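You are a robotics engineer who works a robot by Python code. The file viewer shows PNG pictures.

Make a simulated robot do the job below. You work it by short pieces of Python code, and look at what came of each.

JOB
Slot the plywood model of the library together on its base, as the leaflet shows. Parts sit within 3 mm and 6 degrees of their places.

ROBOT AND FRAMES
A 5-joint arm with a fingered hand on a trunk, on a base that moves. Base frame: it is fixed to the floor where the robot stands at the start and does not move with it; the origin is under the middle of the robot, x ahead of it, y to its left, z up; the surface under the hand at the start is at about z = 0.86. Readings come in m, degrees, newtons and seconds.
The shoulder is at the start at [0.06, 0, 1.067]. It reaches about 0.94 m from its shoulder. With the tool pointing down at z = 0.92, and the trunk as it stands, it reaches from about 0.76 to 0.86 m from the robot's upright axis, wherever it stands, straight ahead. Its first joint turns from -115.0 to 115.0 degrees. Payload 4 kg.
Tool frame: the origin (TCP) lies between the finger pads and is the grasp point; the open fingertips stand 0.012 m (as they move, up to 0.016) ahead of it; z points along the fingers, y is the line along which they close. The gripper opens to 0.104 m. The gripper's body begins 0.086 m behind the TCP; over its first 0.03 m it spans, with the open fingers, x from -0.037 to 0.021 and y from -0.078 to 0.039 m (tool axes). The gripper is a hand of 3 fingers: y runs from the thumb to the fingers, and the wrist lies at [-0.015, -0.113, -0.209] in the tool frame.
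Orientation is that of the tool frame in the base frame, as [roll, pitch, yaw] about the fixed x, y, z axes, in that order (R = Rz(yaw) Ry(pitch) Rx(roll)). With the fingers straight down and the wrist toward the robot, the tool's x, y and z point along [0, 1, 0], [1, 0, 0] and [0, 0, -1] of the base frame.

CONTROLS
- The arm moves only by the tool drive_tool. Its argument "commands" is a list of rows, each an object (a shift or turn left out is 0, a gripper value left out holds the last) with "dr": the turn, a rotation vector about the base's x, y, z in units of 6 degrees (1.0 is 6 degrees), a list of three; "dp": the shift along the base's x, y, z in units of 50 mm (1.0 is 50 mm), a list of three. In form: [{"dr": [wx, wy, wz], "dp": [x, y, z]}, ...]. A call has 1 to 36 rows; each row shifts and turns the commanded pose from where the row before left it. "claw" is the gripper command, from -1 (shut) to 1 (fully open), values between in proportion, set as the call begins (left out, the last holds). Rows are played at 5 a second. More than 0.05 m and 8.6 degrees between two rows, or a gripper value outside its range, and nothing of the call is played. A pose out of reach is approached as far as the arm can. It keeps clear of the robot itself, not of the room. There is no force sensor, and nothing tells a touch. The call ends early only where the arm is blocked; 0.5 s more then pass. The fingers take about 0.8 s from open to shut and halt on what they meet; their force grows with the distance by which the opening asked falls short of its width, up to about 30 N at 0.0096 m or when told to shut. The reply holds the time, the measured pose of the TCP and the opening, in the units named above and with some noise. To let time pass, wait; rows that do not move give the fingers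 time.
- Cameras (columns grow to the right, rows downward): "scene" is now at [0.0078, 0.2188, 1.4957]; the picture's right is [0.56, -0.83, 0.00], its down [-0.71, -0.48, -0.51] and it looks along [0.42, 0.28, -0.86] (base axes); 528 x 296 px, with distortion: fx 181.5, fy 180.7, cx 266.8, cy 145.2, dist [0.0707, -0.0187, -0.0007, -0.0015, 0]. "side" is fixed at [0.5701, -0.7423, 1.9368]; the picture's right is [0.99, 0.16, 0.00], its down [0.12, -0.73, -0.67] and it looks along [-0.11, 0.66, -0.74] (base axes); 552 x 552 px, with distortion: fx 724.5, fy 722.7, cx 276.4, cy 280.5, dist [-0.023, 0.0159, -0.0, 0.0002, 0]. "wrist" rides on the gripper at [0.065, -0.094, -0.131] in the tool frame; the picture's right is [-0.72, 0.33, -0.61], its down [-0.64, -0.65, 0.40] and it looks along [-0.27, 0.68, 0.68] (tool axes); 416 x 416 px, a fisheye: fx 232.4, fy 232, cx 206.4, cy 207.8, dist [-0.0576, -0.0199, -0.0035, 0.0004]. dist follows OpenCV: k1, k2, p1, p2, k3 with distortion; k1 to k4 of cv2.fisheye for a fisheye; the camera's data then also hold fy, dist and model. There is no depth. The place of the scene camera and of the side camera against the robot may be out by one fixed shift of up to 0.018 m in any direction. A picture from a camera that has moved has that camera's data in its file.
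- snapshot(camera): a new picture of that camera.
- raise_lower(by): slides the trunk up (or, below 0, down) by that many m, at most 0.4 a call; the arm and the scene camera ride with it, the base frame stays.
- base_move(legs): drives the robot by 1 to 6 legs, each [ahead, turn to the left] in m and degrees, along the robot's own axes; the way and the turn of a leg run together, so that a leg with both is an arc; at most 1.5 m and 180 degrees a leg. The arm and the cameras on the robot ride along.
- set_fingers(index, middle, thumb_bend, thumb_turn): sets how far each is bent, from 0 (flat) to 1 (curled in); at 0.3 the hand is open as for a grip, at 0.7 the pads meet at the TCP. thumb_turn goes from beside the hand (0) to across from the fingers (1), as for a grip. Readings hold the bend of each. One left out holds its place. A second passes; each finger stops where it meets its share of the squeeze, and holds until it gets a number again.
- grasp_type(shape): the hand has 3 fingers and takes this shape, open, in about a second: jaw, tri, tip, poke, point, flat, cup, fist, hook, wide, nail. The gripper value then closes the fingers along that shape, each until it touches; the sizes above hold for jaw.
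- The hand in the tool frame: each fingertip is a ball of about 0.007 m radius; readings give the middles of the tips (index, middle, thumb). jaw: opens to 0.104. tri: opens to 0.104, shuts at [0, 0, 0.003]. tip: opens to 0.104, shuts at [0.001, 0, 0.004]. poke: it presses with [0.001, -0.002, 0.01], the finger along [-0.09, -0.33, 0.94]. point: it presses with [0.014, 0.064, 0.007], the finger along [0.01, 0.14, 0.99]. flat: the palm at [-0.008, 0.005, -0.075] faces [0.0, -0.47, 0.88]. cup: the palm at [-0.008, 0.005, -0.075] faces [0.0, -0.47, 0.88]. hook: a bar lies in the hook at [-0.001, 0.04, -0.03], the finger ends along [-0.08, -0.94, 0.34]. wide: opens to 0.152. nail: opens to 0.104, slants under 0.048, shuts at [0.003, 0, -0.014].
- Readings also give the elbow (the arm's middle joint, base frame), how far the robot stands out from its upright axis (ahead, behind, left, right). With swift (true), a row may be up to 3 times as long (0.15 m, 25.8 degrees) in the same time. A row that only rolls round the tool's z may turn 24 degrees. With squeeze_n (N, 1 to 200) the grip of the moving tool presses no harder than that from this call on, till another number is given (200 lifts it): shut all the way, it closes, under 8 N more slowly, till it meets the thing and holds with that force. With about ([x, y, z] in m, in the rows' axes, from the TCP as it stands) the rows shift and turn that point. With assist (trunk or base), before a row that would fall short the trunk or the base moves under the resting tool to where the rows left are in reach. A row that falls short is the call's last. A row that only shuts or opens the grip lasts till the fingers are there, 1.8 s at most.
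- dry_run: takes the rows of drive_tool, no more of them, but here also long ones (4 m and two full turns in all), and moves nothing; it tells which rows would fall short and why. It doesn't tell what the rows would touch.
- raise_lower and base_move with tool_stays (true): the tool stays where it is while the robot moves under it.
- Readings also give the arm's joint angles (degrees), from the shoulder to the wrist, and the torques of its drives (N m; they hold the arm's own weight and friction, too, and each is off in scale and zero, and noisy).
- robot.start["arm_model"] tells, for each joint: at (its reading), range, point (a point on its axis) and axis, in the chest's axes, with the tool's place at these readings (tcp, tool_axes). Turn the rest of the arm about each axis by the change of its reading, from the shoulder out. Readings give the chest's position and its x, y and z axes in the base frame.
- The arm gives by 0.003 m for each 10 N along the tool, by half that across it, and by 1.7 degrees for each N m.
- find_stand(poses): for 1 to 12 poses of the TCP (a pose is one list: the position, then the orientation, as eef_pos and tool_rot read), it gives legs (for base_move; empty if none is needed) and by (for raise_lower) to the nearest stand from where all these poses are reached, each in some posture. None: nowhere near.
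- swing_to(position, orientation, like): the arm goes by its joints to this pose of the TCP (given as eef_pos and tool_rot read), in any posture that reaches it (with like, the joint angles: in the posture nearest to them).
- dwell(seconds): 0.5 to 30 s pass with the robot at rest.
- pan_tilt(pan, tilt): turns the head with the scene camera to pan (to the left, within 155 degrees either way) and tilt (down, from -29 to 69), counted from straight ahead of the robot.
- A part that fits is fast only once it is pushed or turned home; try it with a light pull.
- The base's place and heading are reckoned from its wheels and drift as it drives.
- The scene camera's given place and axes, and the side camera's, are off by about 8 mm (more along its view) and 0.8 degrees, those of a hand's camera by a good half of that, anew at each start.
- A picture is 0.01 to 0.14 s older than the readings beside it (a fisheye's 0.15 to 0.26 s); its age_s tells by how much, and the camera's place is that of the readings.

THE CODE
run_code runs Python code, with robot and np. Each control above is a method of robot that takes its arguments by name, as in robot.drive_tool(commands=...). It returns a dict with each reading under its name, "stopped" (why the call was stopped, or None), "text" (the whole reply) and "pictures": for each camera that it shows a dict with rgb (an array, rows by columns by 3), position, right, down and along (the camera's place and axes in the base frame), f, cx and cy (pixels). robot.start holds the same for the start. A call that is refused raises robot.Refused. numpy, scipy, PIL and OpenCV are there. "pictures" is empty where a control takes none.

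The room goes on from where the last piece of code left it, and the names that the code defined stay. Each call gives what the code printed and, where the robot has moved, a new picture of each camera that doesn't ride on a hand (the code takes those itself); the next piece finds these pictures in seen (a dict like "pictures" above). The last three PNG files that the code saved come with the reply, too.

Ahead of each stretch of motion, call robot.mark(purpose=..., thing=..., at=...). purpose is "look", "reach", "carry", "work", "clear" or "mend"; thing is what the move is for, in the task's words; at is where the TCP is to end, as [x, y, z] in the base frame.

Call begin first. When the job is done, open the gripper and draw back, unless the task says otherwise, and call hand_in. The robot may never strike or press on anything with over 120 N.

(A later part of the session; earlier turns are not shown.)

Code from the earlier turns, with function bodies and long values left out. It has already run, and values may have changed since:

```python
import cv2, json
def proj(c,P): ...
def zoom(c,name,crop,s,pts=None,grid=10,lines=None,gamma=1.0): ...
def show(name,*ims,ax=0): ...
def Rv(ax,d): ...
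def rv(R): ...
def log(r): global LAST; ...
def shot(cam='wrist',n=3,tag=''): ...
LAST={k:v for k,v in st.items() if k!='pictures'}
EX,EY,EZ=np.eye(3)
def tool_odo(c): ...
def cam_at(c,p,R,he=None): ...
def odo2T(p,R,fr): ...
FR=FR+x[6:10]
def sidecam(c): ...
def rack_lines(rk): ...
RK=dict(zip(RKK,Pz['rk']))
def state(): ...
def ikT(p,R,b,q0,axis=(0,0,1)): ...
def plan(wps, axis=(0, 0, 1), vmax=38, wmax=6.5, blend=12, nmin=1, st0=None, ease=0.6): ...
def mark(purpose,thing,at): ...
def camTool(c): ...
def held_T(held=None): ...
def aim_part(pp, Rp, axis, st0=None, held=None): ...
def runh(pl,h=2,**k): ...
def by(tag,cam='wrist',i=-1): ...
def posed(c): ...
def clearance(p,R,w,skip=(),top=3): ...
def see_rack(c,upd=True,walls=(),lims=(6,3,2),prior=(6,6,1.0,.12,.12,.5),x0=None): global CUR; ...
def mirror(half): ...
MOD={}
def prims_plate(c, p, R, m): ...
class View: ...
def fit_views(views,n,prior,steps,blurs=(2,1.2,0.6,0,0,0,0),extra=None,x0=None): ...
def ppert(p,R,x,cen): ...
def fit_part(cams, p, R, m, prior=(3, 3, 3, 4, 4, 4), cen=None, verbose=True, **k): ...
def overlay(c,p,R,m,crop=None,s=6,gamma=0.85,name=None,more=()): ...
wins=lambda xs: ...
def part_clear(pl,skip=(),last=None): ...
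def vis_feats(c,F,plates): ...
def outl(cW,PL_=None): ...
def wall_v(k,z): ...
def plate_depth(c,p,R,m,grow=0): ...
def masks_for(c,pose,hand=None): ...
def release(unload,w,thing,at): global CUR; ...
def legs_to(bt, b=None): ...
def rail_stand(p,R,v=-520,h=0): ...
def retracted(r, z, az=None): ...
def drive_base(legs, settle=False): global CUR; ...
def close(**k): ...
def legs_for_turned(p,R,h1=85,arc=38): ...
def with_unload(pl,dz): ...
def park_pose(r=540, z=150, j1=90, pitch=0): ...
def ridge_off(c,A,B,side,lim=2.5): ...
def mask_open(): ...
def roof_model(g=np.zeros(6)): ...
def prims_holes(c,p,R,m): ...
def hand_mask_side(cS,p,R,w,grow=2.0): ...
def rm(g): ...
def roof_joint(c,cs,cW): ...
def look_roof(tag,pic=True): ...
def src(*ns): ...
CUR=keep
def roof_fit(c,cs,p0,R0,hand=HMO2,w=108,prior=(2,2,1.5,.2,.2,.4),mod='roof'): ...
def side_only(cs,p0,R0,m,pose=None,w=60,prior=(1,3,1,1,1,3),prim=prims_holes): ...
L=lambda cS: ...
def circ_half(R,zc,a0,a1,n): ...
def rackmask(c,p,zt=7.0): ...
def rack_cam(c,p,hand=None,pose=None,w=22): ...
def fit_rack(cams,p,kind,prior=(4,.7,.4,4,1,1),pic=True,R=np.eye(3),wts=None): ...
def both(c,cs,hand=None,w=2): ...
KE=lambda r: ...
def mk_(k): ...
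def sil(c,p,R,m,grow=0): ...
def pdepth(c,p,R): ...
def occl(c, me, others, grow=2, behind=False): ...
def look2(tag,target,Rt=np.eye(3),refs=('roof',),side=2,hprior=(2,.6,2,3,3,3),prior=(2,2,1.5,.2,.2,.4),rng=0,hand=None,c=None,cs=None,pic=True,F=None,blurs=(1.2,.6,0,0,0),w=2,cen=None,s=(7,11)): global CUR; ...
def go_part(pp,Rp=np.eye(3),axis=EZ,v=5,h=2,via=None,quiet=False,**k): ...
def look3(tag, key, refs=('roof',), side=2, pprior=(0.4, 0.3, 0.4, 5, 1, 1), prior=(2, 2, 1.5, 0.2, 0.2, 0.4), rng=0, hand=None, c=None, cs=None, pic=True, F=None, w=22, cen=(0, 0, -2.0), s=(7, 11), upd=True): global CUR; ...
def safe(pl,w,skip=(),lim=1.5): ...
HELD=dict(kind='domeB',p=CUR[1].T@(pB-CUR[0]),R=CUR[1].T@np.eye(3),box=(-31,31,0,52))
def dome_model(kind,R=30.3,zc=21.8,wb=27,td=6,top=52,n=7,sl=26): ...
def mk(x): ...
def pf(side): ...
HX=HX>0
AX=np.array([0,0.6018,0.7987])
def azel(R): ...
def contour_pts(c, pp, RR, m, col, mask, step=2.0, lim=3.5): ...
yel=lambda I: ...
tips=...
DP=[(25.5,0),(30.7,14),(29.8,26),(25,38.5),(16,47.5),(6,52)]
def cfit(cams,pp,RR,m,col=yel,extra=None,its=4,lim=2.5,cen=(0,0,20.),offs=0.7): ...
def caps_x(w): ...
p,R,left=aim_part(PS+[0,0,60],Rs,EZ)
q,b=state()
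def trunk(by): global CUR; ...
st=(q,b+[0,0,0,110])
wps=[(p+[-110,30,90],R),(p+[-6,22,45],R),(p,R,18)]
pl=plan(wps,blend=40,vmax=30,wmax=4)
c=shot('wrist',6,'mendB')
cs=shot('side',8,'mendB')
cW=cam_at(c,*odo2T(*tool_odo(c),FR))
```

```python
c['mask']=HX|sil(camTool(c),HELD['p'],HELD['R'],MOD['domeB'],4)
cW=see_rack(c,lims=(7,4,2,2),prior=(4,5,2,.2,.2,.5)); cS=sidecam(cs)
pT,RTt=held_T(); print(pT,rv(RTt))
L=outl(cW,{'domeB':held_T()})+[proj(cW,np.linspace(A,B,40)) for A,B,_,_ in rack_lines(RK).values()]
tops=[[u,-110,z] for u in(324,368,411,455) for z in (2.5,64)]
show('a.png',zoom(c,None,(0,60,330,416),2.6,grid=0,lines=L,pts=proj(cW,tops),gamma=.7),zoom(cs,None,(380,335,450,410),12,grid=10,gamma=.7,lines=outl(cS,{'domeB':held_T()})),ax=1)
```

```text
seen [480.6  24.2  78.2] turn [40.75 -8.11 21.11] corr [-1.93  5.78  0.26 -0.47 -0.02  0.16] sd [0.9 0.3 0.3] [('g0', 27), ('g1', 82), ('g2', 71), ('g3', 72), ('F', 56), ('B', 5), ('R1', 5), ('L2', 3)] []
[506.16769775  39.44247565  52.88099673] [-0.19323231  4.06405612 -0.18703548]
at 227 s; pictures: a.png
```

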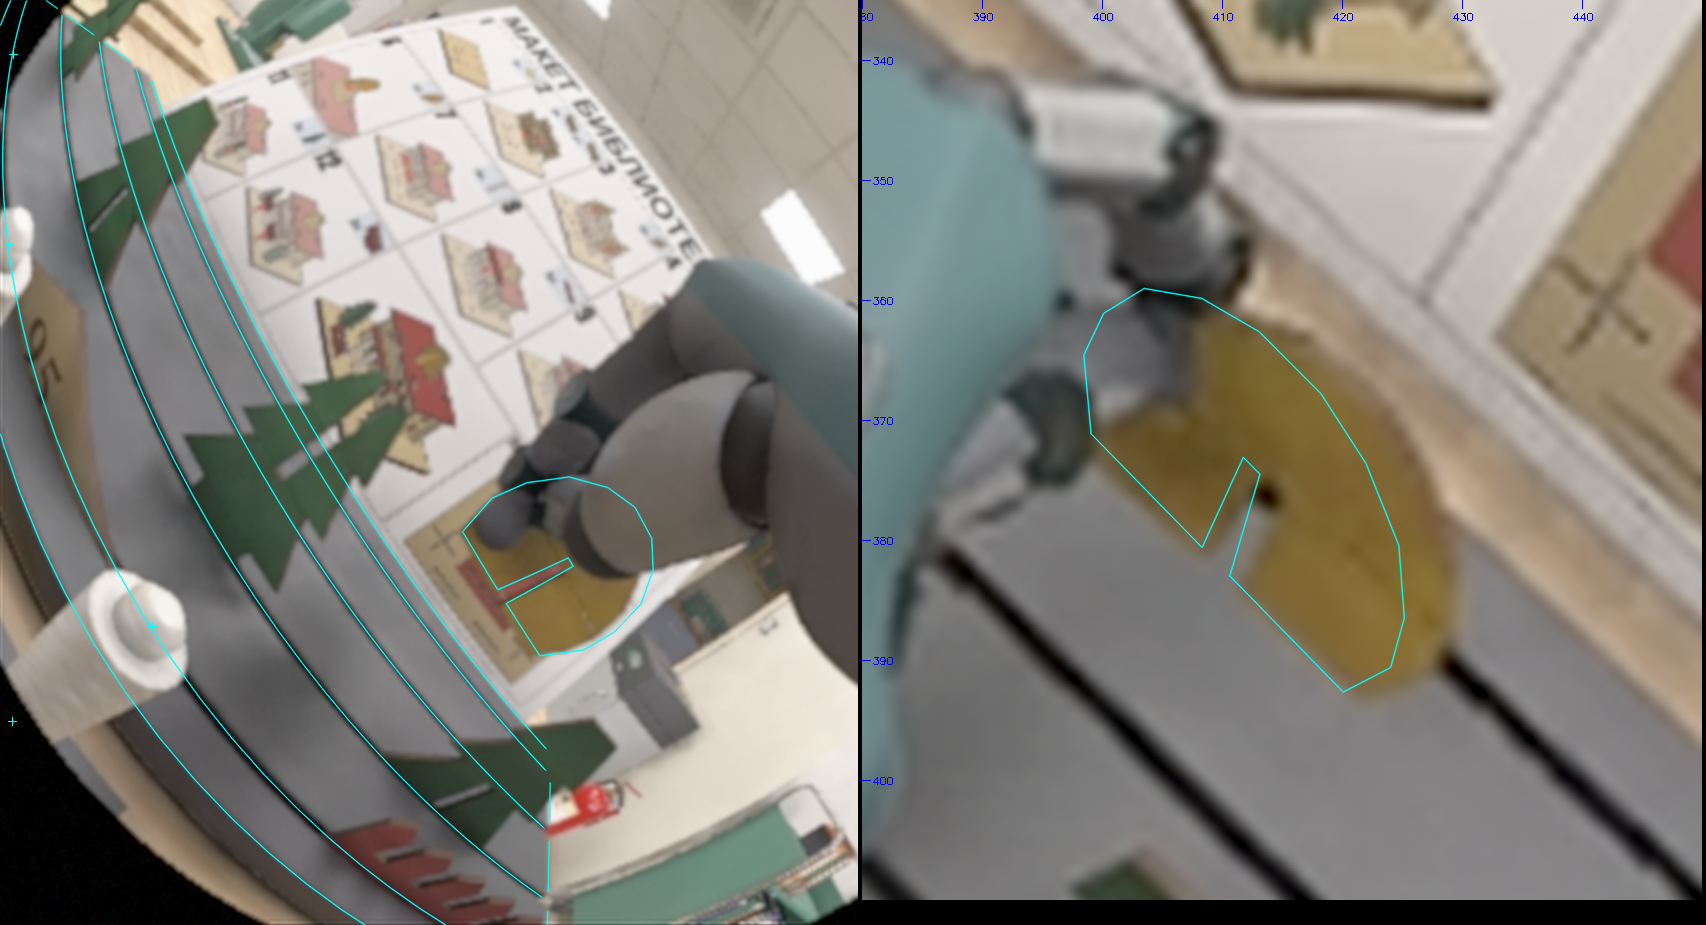

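```python
cW['mask']=HX; cW['up']=EZ; cS['up']=EZ
m_=np.zeros((552,552),np.uint8); cv2.fillPoly(m_,[np.array([(380,340),(413,340),(413,361),(409,362),(409,369),(400,372),(398,378),(380,385)],np.int32)],1); cS['mask']=m_>0
(pp,RR),vs=fit_part([cW,cS],pT+[2,3,-1],RTt,MOD['domeB'],prior=(5,5,5,5,3,5),blurs=(1.5,1,.5,0,0,0,0,0)); print(np.round(pp,1),np.round(rv(RR),1))
show('a.png',overlay(cW,pp,RR,MOD['domeB'],s=9,gamma=.6),overlay(cS,pp,RR,MOD['domeB'],s=14,gamma=.7),ax=1)
hp,hR=CUR[1].T@(pp-CUR[0]),CUR[1].T@RR
print('tips in part frame',[np.round(hR.T@(t-hp),1).tolist() for t in tips],hR[:,1]@AX)
```

```text
fit [-0.26  0.62 -2.77 -4.93  4.72  6.75] sd [0.09 0.13 0.11 0.3  0.34 0.33] last 0.18 rms [0.78, 0.99]
[505.7  40.7  49.5] [-4.9  8.8  6.7]
tips in part frame [[-31.0, -28.0, 17.3], [-22.0, -0.1, 31.6], [-30.6, -11.9, 33.7]] 0.9816144829784447
at 227 s; pictures: a.png
```

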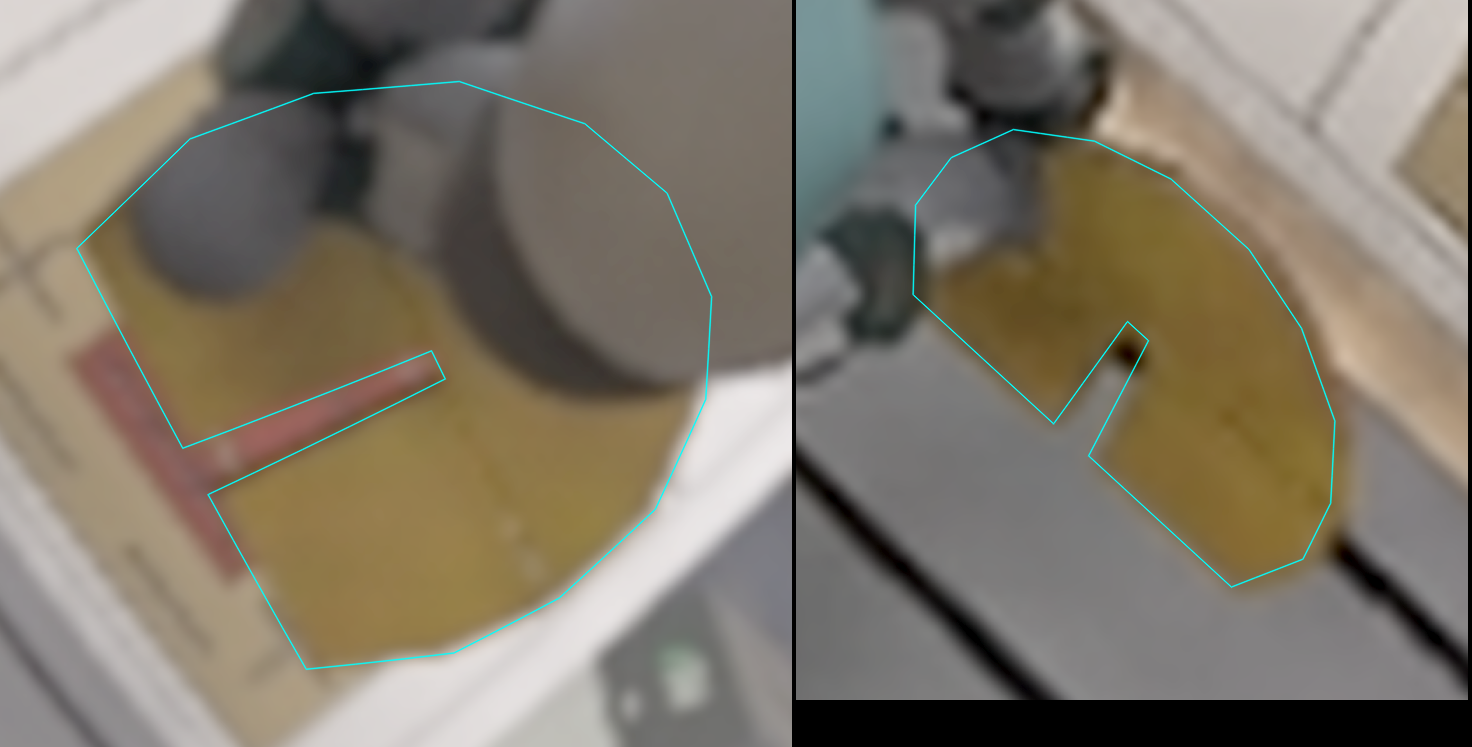

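```python
c0=by('hoverdomeB'); cs0=by('hoverdomeB','side')
cr=(170,245,255,320); P0=np.array([[208,311.5],[195.5,291],[192,285.5],[218,276.7],[178.5,261],[234,303.5],[245,293]])
show('a.png',zoom(c0,None,cr,10,grid=10,pts=P0),zoom(c,None,cr,10,grid=10,pts=P0,gamma=.6),ax=1)
cW0=posed(c0); cW0['mask']=HX; cW0['up']=EZ; cS0=sidecam(cs0); cS0['up']=EZ; m0=np.zeros((552,552),bool); m0[:,:212]=True; cS0['mask']=m0
cen=np.array([0,0,20.])
def mkB(x): 
    s=1+x[6]/100; return dict(poly=mirror([(1.65,25.5+x[7]),(2.8,0)]+[(a*s,b*(1+x[8]/100)) for a,b in DP]),t=2.8)
def pf(cc,off):
    def f(c_,x):
        a,B=ppert(hp,hR,x,cen); p_,R_=cc['pose']; return prims_plate(c_,p_+R_@a+(x[off:off+3] if off else 0),R_@B,mkB(x))
    return f
vs=[View(cW0,pf(c0,0),HX,1),View(cS0,pf(c0,9),m0,3),View(cW,pf(c,0),HX,1),View(cS,pf(c,12),cS['mask'],3)]
x,sd,dx=fit_views(vs,15,[5,5,5,5,5,5,1.5,1,1.5]+[1]*6,[.2,.2,.3,.4,.4,.4,.5,.3,.5]+[.2]*6,blurs=(1.5,1,.5,0,0,0,0,0)); print(np.round(x,2),np.round(sd,2),[round(float(v.rms),2) for v in vs])
a,B=ppert(hp,hR,x,cen); print(np.round(CUR[0]+CUR[1]@a,1),np.round(rv(CUR[1]@B),1),'tips',[np.round(B.T@(t-a),1).tolist() for t in tips])
ims=[overlay(cc,o['pose'][0]+o['pose'][1]@a+of,o['pose'][1]@B,mkB(x),s=s_,gamma=.7) for cc,o,of,s_ in((cW0,c0,0,5),(cS0,c0,x[9:12],9),(cW,c,0,5),(cS,c,x[12:15],9))]
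show('b.png',*ims,ax=1)
```

```text
[-0.52 -0.22  1.64 -1.21 -0.69 -0.76  1.33 -1.18 -4.01 -1.41 -1.18  0.3
  1.73 -0.74  0.22] [0.08 0.16 0.09 0.19 0.22 0.2  0.23 0.28 0.26 0.22 0.17 0.18 0.22 0.28
 0.38] [1.6, 0.96, 0.72, 0.86]
[505.8  40.2  51.2] [-6.1  8.   6.1] tips [[-30.1, -28.1, 15.4], [-21.4, -0.4, 30.2], [-29.8, -12.4, 32.2]]
at 227 s; pictures: a.png, b.png
```

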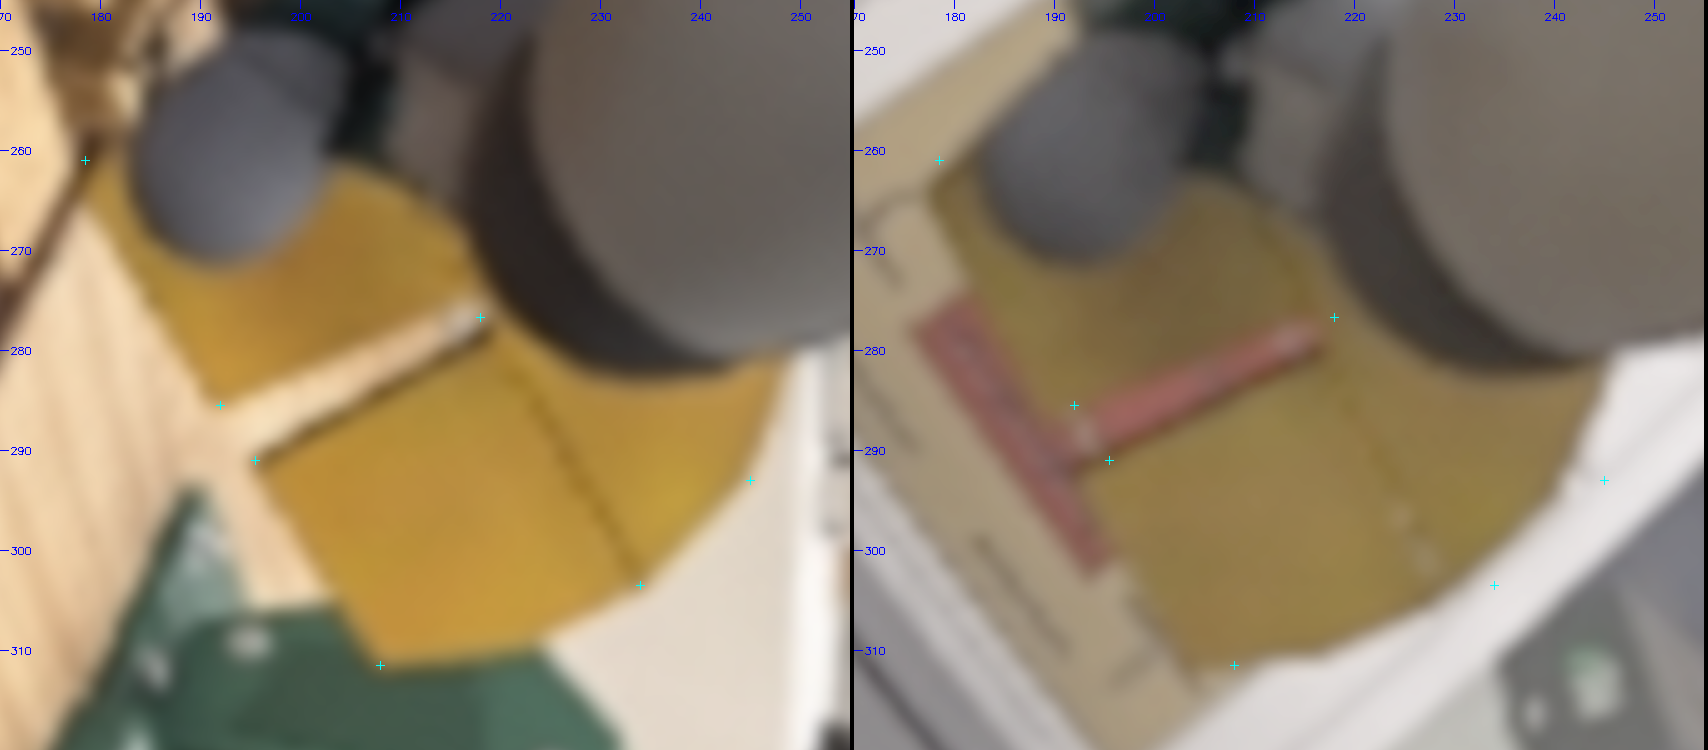

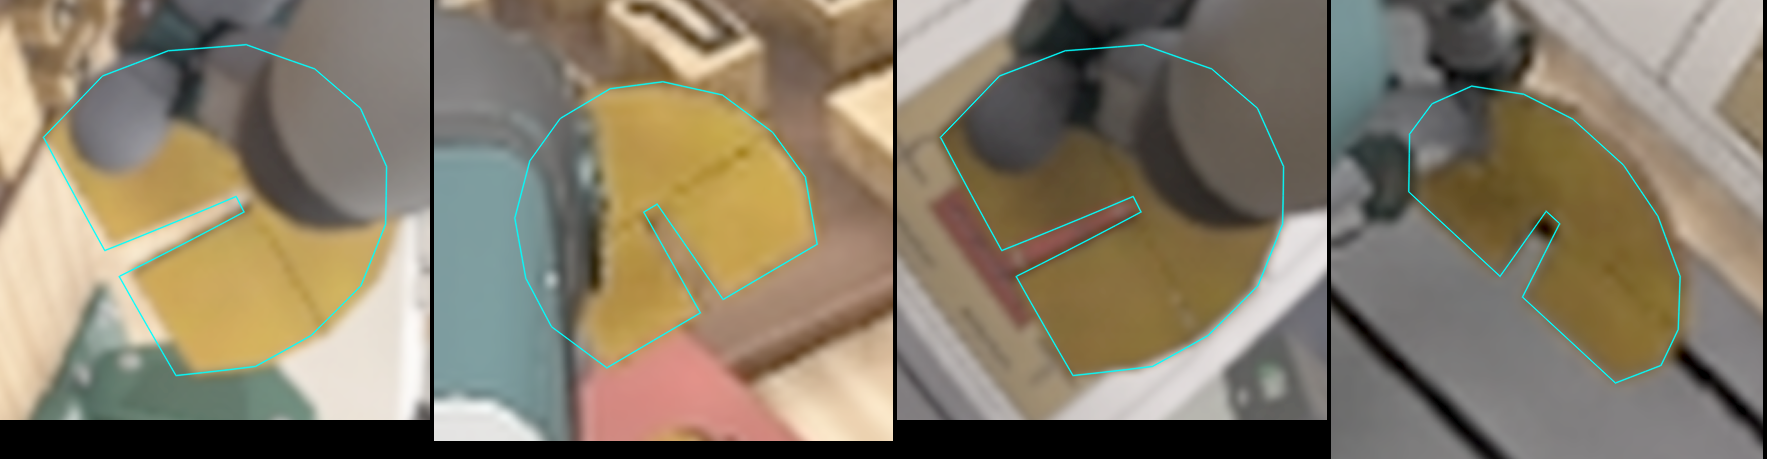

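```python
HELD.update(p=hp,R=hR); q,b=state()
for phi in(0,6,12,18):
    for u in(495,505,515,525,535):
        for lean in(0,-3):
            Rp=Rv(EX,lean+1e-9)@Rv(EY,phi+1e-9); zc=-8.5+4+25.5*abs(np.sin(np.radians(phi)))
            p,R,left=aim_part([u,35.2,zc],Rp,EZ,st0=(q,b)); qq=ikT(p,R,b,q)[0]
            print(phi,u,lean,'yaw %.1f'%left,np.round(azel(R)),np.round(qq[2]),clearance(p,R,0,top=3))
```

```text
0 495 0 yaw 11.4 [106.  10.] 138.0 [(-9.5, 'treeA2', 5), (-1.9, 'rack', 3), (0.6, 'col3', 10)]
0 495 -3 yaw 11.3 [106.  13.] 139.0 [(-7.6, 'treeA2', 5), (-0.4, 'rack', 3), (2.4, 'col3', 10)]
0 505 0 yaw 10.2 [105.  10.] 139.0 [(-5.3, 'treeA2', 5), (-1.9, 'rack', 3), (2.8, 'treeA2_', 5)]
0 505 -3 yaw 10.1 [105.  13.] 139.0 [(-5.7, 'treeA2', 5), (-0.4, 'rack', 3), (5.9, 'treeA2_', 5)]
0 515 0 yaw 9.0 [104.  10.] 139.0 [(-1.9, 'rack', 3), (3.6, 'treeA2', 5), (7.2, 'treeA2_', 5)]
0 515 -3 yaw 8.9 [104.  13.] 140.0 [(-0.4, 'rack', 3), (3.1, 'treeA2', 5), (9.5, 'treeA2_', 5)]
0 525 0 yaw 7.8 [102.  10.] 139.0 [(-1.9, 'rack', 3), (5.6, 'fence2', 2), (11.9, 'treeA2', 5)]
0 525 -3 yaw 7.8 [102.  13.] 140.0 [(-0.4, 'rack', 3), (9.8, 'fence2', 2), (11.7, 'treeA2', 5)]
0 535 0 yaw 6.6 [101.  10.] 139.0 [(-1.9, 'rack', 3), (2.4, 'fence2', 2), (6.1, 'treeB2__', 1)]
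0 535 -3 yaw 6.6 [101.  13.] 140.0 [(-0.4, 'rack', 3), (7.1, 'fence2', 2), (8.0, 'treeB2_', 1)]
6 495 0 yaw 9.6 [105.   9.] 139.0 [(-4.9, 'treeA2', 5), (3.9, 'rack', 3), (6.0, 'col3', 10)]
6 495 -3 yaw 9.5 [105.  12.] 139.0 [(-1.8, 'treeA2', 5), (5.3, 'rack', 3), (8.3, 'col3', 10)]
6 505 0 yaw 8.4 [104.   9.] 139.0 [(3.1, 'treeA2', 5), (3.9, 'rack', 3), (10.8, 'treeA2_', 4)]
6 505 -3 yaw 8.3 [104.  12.] 140.0 [(4.5, 'treeA2', 5), (5.3, 'rack', 3), (13.2, 'treeA2_', 4)]
6 515 0 yaw 7.2 [103.   9.] 139.0 [(3.9, 'rack', 3), (12.2, 'treeA2', 5), (13.7, 'fence2', 2)]
6 515 -3 yaw 7.1 [103.  12.] 140.0 [(5.3, 'rack', 3), (12.9, 'treeA2', 5), (17.8, 'fence2', 2)]
6 525 0 yaw 6.0 [102.   9.] 140.0 [(3.9, 'rack', 3), (9.5, 'fence2', 2), (14.7, 'treeB2_', 1)]
6 525 -3 yaw 5.9 [102.  12.] 140.0 [(5.3, 'rack', 3), (13.9, 'fence2', 2), (14.9, 'treeB2_', 2)]
6 535 0 yaw 4.8 [101.   9.] 140.0 [(3.9, 'rack', 3), (5.7, 'treeB2_', 1), (7.8, 'fence2', 2)]
6 535 -3 yaw 4.7 [100.  12.] 140.0 [(5.3, 'rack', 3), (5.9, 'treeB2_', 1), (11.0, 'treeB2__', 3)]
12 495 0 yaw 7.8 [104.   9.] 139.0 [(4.7, 'treeA2', 5), (9.3, 'treeA2__', 3), (9.4, 'rack', 3)]
12 495 -3 yaw 7.7 [104.  12.] 140.0 [(7.5, 'treeA2', 5), (10.1, 'treeA2__', 3), (10.8, 'rack', 3)]
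12 505 0 yaw 6.6 [103.   9.] 139.0 [(9.4, 'rack', 3), (12.7, 'treeA2', 5), (16.6, 'treeA2__', 3)]
12 505 -3 yaw 6.5 [103.  12.] 140.0 [(10.8, 'rack', 3), (14.6, 'treeA2', 5), (17.4, 'treeA2__', 3)]
12 515 0 yaw 5.4 [102.   9.] 140.0 [(9.4, 'rack', 3), (16.3, 'fence2', 2), (19.2, 'col3', 11)]
12 515 -3 yaw 5.3 [102.  12.] 140.0 [(10.8, 'rack', 3), (16.4, 'col3', 11), (20.6, 'fence2', 2)]
12 525 0 yaw 4.3 [101.   9.] 140.0 [(9.4, 'rack', 3), (12.3, 'treeB2_', 1), (13.2, 'fence2', 2)]
12 525 -3 yaw 4.1 [101.  12.] 141.0 [(10.8, 'rack', 3), (12.7, 'treeB2_', 1), (15.6, 'col3', 11)]
12 535 0 yaw 3.1 [100.   9.] 140.0 [(3.3, 'treeB2_', 1), (9.4, 'rack', 3), (10.3, 'treeB2', 1)]
12 535 -3 yaw 2.9 [100.  12.] 141.0 [(3.7, 'treeB2_', 1), (10.5, 'treeB2', 1), (10.8, 'rack', 3)]
18 495 0 yaw 6.1 [104.   8.] 139.0 [(11.6, 'treeA2__', 3), (13.9, 'treeA2', 5), (14.6, 'rack', 3)]
18 495 -3 yaw 6.0 [104.  11.] 140.0 [(12.8, 'treeA2__', 3), (16.0, 'rack', 3), (16.1, 'col3', 11)]
18 505 0 yaw 4.9 [102.   8.] 140.0 [(14.6, 'rack', 3), (18.2, 'col3', 11), (19.2, 'treeA2__', 3)]
18 505 -3 yaw 4.8 [102.  11.] 140.0 [(15.1, 'col3', 11), (16.0, 'rack', 3), (20.0, 'treeA2__', 3)]
18 515 0 yaw 3.7 [101.   8.] 140.0 [(14.6, 'rack', 3), (17.1, 'col3', 11), (18.9, 'fence2', 2)]
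18 515 -3 yaw 3.6 [101.  11.] 141.0 [(14.0, 'col3', 11), (16.0, 'rack', 3), (19.5, 'treeB2_', 2)]
18 525 0 yaw 2.5 [100.   8.] 140.0 [(10.2, 'treeB2_', 1), (14.6, 'rack', 3), (16.2, 'treeB2', 2)]
18 525 -3 yaw 2.4 [100.  11.] 141.0 [(11.0, 'treeB2_', 1), (13.2, 'col3', 11), (15.1, 'treeB2', 2)]
18 535 0 yaw 1.3 [99.  8.] 140.0 [(1.6, 'treeB2_', 1), (7.6, 'treeB2', 1), (14.3, 'treeB2__', 3)]
18 535 -3 yaw 1.2 [99. 11.] 141.0 [(2.9, 'treeB2_', 1), (7.6, 'treeB2', 1), (13.5, 'col3', 11)]
at 227 s; pictures: none, as the robot has not moved
```

```python
def aim_pt(pt,world,Rp,axis=EZ):
    h=dict(HELD); h['p']=HELD['p']+HELD['R']@np.asarray(pt,float); return aim_part(np.asarray(world,float),Rp,axis,held=h)
CN=np.array([25.5,0,0]); Rs=Rv(EX,-1.5)@Rv(EY,15)
p,R,left=aim_pt(CN,[548,35.2,5.4+4],Rs); print(left)
pl=plan([(p+[0,0,15],R,14),(p,R,8)],wmax=4); safe(pl,0); print(part_clear(pl)); runh(pl,2)
def mend_look(tag):
    c=shot('wrist',6,tag); cs=shot('side',8,tag); c['mask']=HX|sil(camTool(c),HELD['p'],HELD['R'],MOD['domeB'],4)
    cW=see_rack(c,lims=(3,2,2),prior=(1,1.5,1.5,.2,.2,.2)); cW['mask']=HX; cW['up']=EZ; cS=sidecam(cs); cS['up']=EZ; return c,cs,cW,cS
c,cs,cW,cS=mend_look('mendB2'); pT,RTt=held_T(); print(pT,rv(RTt))
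L=outl(cW,{'domeB':held_T()})+[proj(cW,np.linspace(A,B,40)) for A,B,_,_ in rack_lines(RK).values()]
show('a.png',zoom(c,None,(100,180,290,380),4.5,grid=0,lines=L,gamma=.6),zoom(cs,None,(385,350,455,425),12,grid=10,gamma=.7,lines=outl(cS,{'domeB':held_T()})),ax=1)
```

```text
3.551632598018368
clear [(17.7, 'col3', 11), (18.5, 'col3', 11)] left -0.00 rows 5
[(4.0, 'rack'), (8.3, 'rack')]
aim [500.4  17.8  46.7] left -0.00 rows 7
t 228.5 eef [500.8  18.6  47.7] [136.7, 9.2, 146.2] open 0.0004 q [-15.4, 54.2, 142.0, -96.6, -9.3] tq [-0.61, -18.24, 0.11, -0.84, 0.12] base [0.3755, -0.4897, 39.4] chestz 1.1755
seen [501.1  18.6  46.4] turn [43.62 -3.93 15.1 ] corr [ 0.14  0.08 -0.71 -0.35  0.08  0.09] sd [0.9 0.5 0.2] [('g0', 44), ('g1', 41), ('g2', 42), ('g3', 12), ('F', 96), ('B', 8), ('R1', 3)] []
[523.99530749  34.68209009  15.67338151] [-2.00690985 15.06306586  3.37881466]
at 229 s; pictures: scene, side, a.png
```

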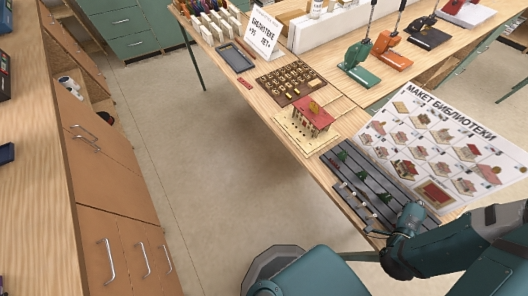

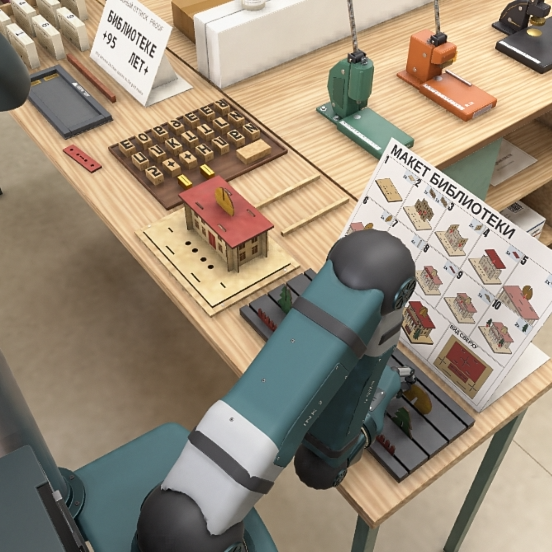

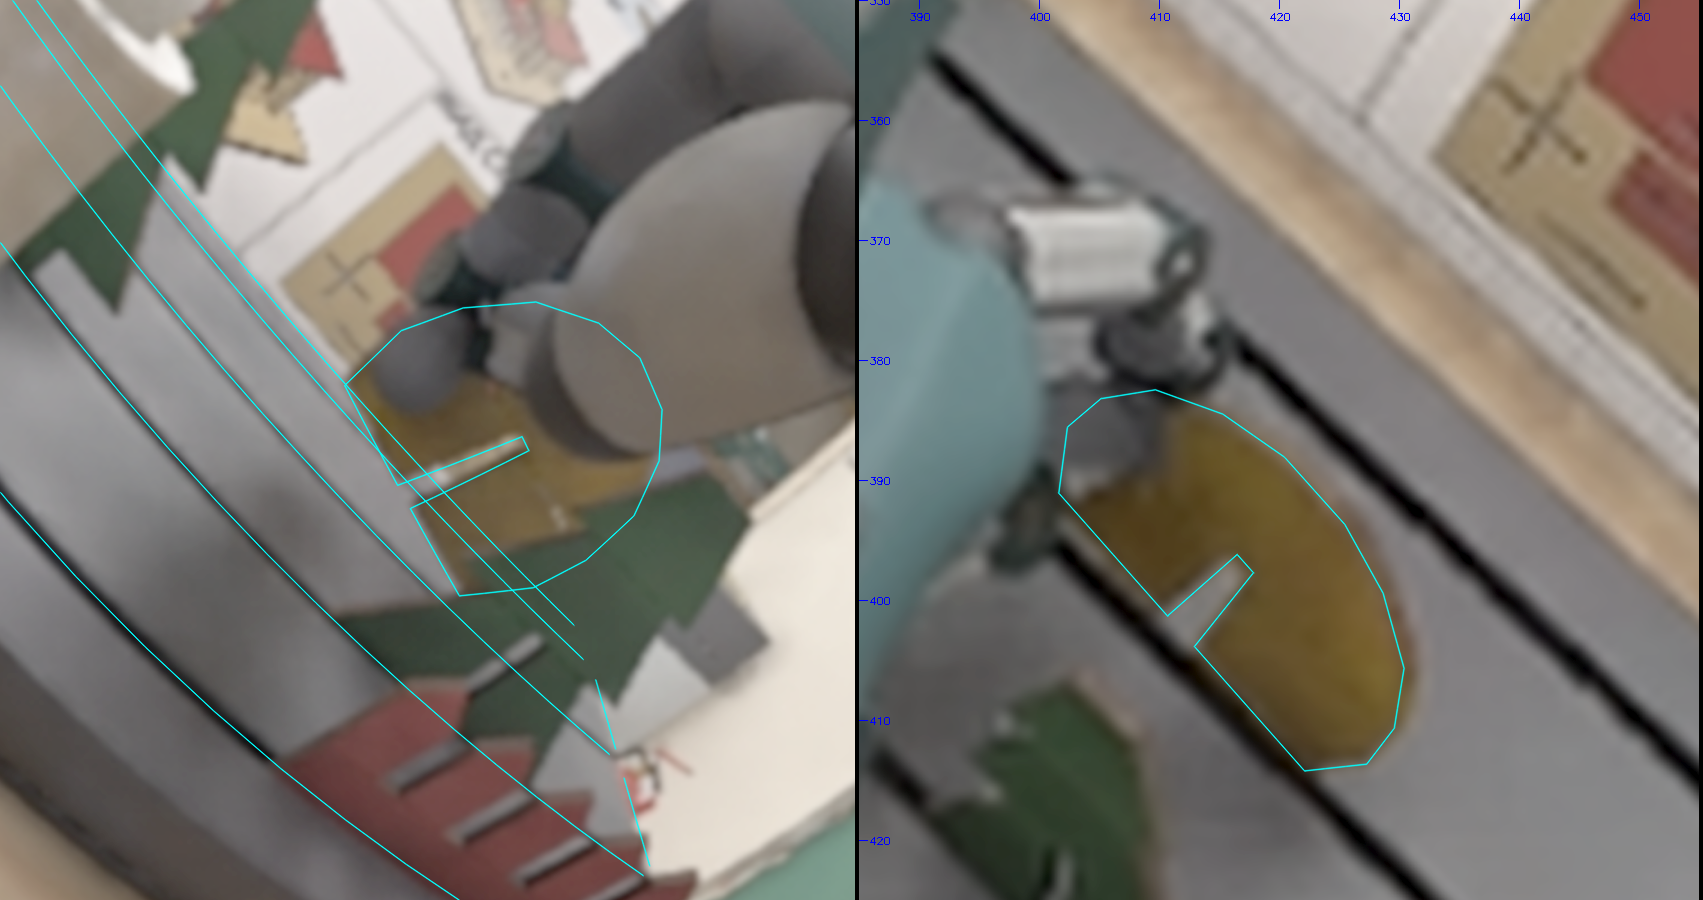

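```python
m_=np.zeros((552,552),np.uint8); cv2.fillPoly(m_,[np.array([(380,360),(418,360),(416,383),(412,384),(412,390),(404,393),(402,399),(380,405)],np.int32)],1); cS['mask']=m_>0
mw=np.zeros((416,416),np.uint8); cv2.fillPoly(mw,[np.array([(170,313),(200,303),(226,296),(228,290),(260,280),(280,330),(200,350)],np.int32)],1); cW['mask']=HX|(mw>0)
(pp,RR),vs=fit_part([cW,cS],pT,RTt,MOD['domeB'],prior=(1,1,1,2,2,2),blurs=(.5,0,0,0)); print(np.round(pp,1),np.round(rv(RR),1),'corner',pp+RR@CN)
dv=35.2-((pp+RR@CN)[1]+(pT+RTt@CN)[1])/2; print(dv)
p=CUR[0]+[0,dv,0]
pl=plan([(p+[0,0,-1.5],None,3),(p+[0,0.5,-9],None,4)],ease=0); safe(pl,0); runh(pl,2)
c,cs,cW,cS=mend_look('mendB3'); pT,RTt=held_T(); print(pT,rv(RTt),pT+RTt@CN)
L=outl(cW,{'domeB':held_T()})
show('a.png',zoom(c,None,(100,180,290,380),4.5,grid=0,lines=L,gamma=.6),zoom(cs,None,(385,350,455,425),12,grid=10,gamma=.7,lines=outl(cS,{'domeB':held_T()})),ax=1)
```

```text
fit [-0.65 -0.2   0.54  0.26 -0.18  1.48] sd [0.12 0.21 0.08 0.47 0.2  0.66] last 0.16 rms [0.81, 0.7]
[523.6  34.6  16.3] [-1.5 14.9  4.8] corner [548.14706746  36.61914242   9.76133699]
-1.134940491671955
clear [(13.3, 'treeB2_', 1), (14.4, 'treeB2_', 1)] left 0.01 rows 3
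aim [501.1  18.   37.4] left 0.01 rows 5
t 229.6 eef [499.9  16.9  38.6] [136.7, 9.2, 146.4] open 0.0004 q [-15.5, 56.0, 141.2, -97.6, -9.3] tq [0.47, -18.47, 1.55, -0.5, 0.07] base [0.3756, -0.4897, 39.4] chestz 1.1756
seen [500.2  18.5  38.2] turn [43.84 -3.9  15.26] corr [-0.    1.6  -0.7  -0.23  0.08  0.03] sd [1.  0.6 0.2] [('g0', 51), ('g1', 42), ('g2', 32), ('g3', 7), ('F', 101), ('B', 6)] []
[523.06157231  34.74035747   7.52233281] [-1.8192265  15.04951983  3.57828765] [547.63790146  36.20768241   0.88147421]
at 230 s; pictures: scene, side, a.png
```

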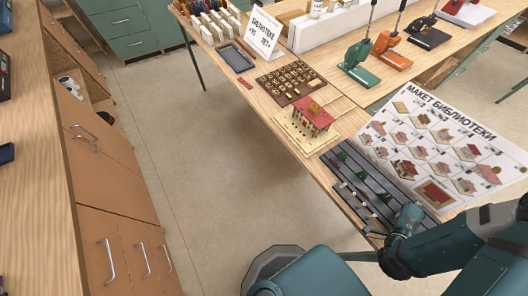

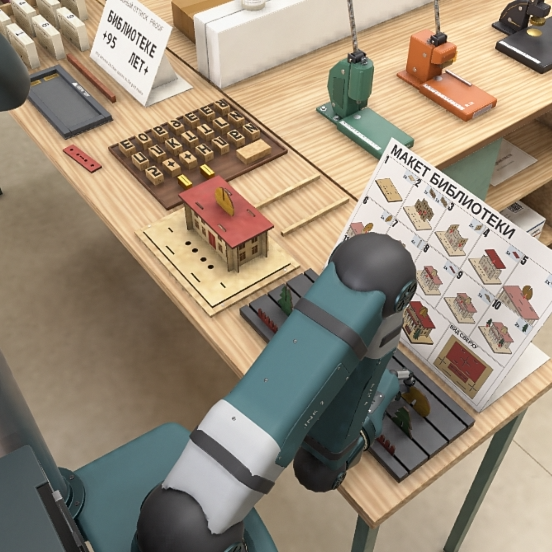

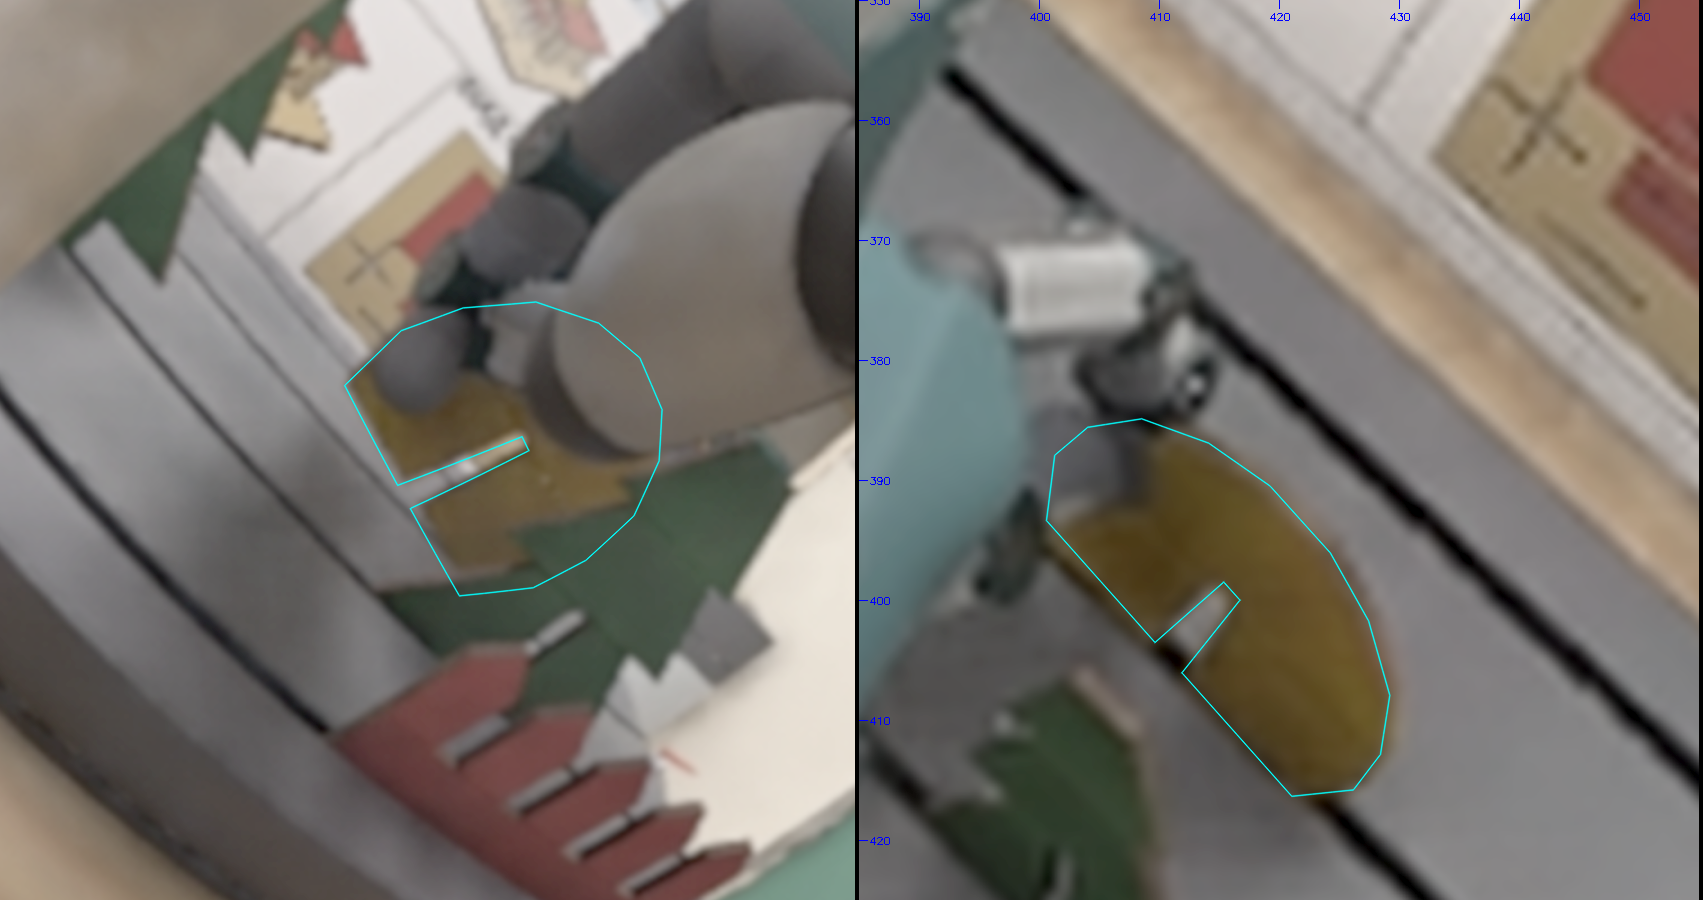

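```python
m_=np.zeros((552,552),np.uint8); cv2.fillPoly(m_,[np.array([(380,360),(418,360),(415,385),(411,386),(411,392),(403,395),(401,401),(380,407)],np.int32)],1); cS['mask']=m_>0
mw=np.zeros((416,416),np.uint8); cv2.fillPoly(mw,[np.array([(170,309),(200,304),(211,296),(235,286),(260,276),(280,330),(200,350)],np.int32)],1); cW['mask']=HX|(mw>0)
(pp,RR),vs=fit_part([cW,cS],pT,RTt,MOD['domeB'],prior=(1,1,1,4,4,4),cen=np.array([-25,0,32.]),blurs=(1,.5,0,0,0,0)); print(np.round(pp,1),np.round(rv(RR),1),'corner',pp+RR@CN,pp-RR@CN)
GL=[proj(cS,np.linspace([480,35.2+d,5.4],[580,35.2+d,5.4],20)) for d in(-2,2)]
show('a.png',zoom(by('mendB2','side'),None,(395,385,440,425),19,grid=0,gamma=.6),zoom(cs,None,(395,385,440,425),19,grid=0,gamma=.6),ax=1)
show('b.png',overlay(cW,pp,RR,MOD['domeB'],s=9,gamma=.6),overlay(cS,pp,RR,MOD['domeB'],s=16,gamma=.6,more=GL),ax=1)
```

```text
fit [-0.64 -0.03  0.53  1.32 -0.41 -0.38] sd [0.18 0.4  0.14 0.52 0.29 0.47] last 0.55 rms [0.94, 0.85]
[522.8  35.3   8.3] [-0.5 14.7  3. ] corner [547.44341269  36.57893846   1.84142384] [498.17760267  33.97227421  14.7675704 ]
at 230 s; pictures: a.png, b.png
```

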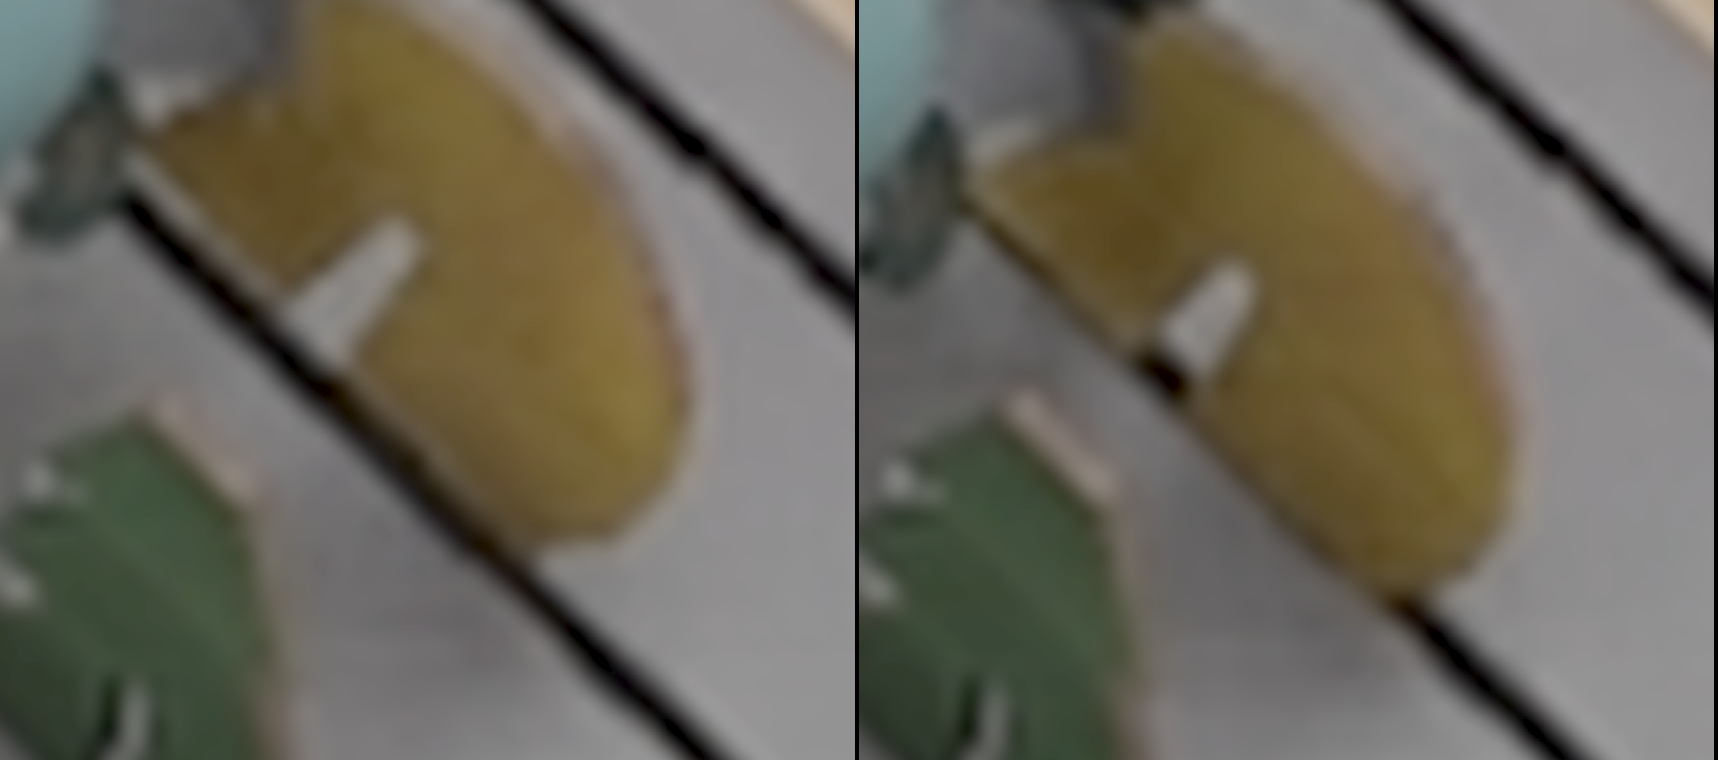

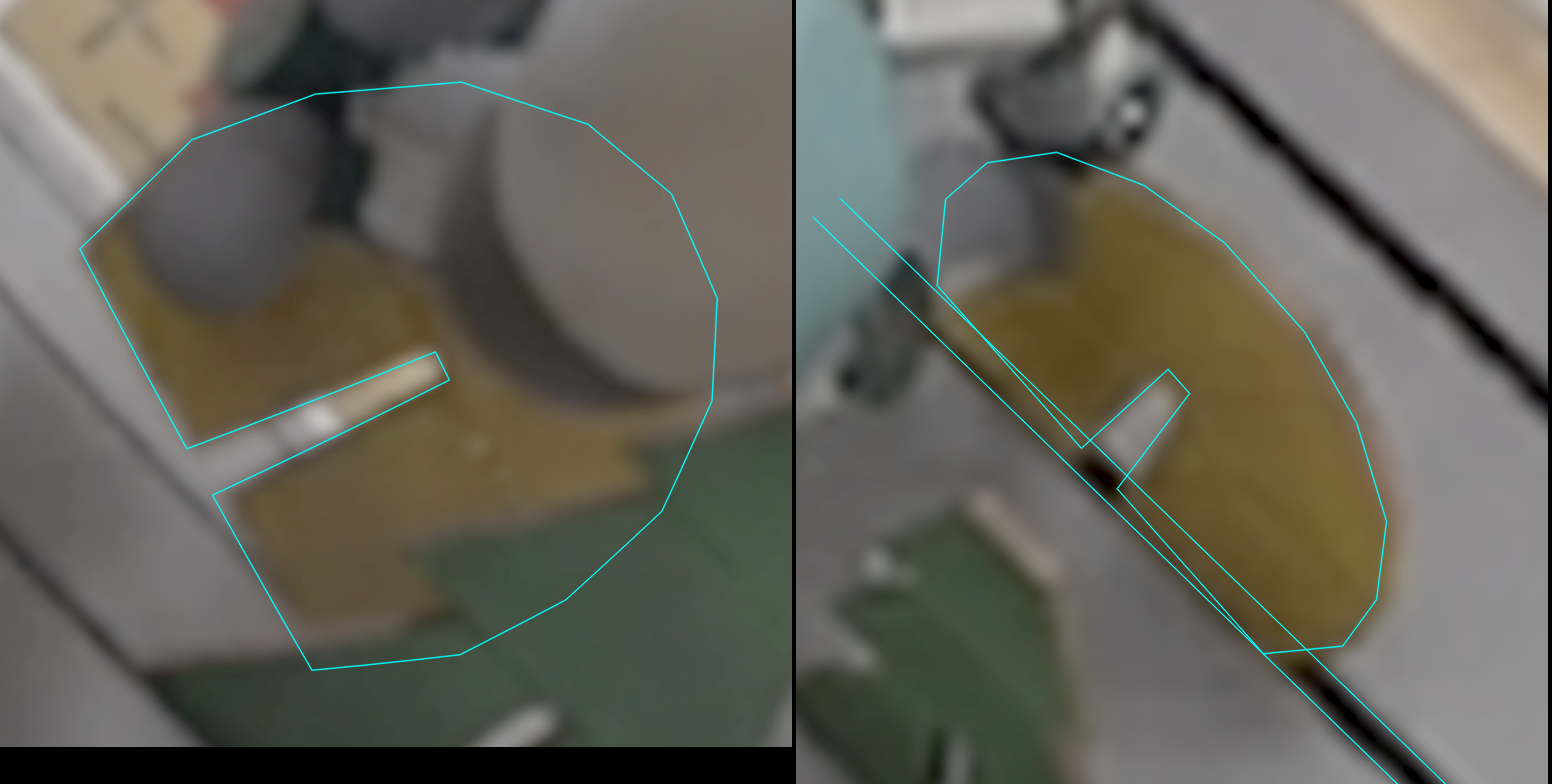

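```python
cr=(165,250,250,325); P0=np.array([[177,264],[189,287.5],[192,293],[216,278.5],[198,305]])
GW=lambda cc:[proj(posed(cc),np.linspace([470,35.2+d,5.4],[600,35.2+d,5.4],30)) for d in(-2,2)]
show('a.png',zoom(by('mendB2'),None,cr,10,grid=10,pts=P0,gamma=.55,lines=GW(by('mendB2'))),zoom(c,None,cr,10,grid=10,pts=P0,gamma=.55,lines=GW(c)),ax=1)
```

```text
at 230 s; pictures: a.png
```

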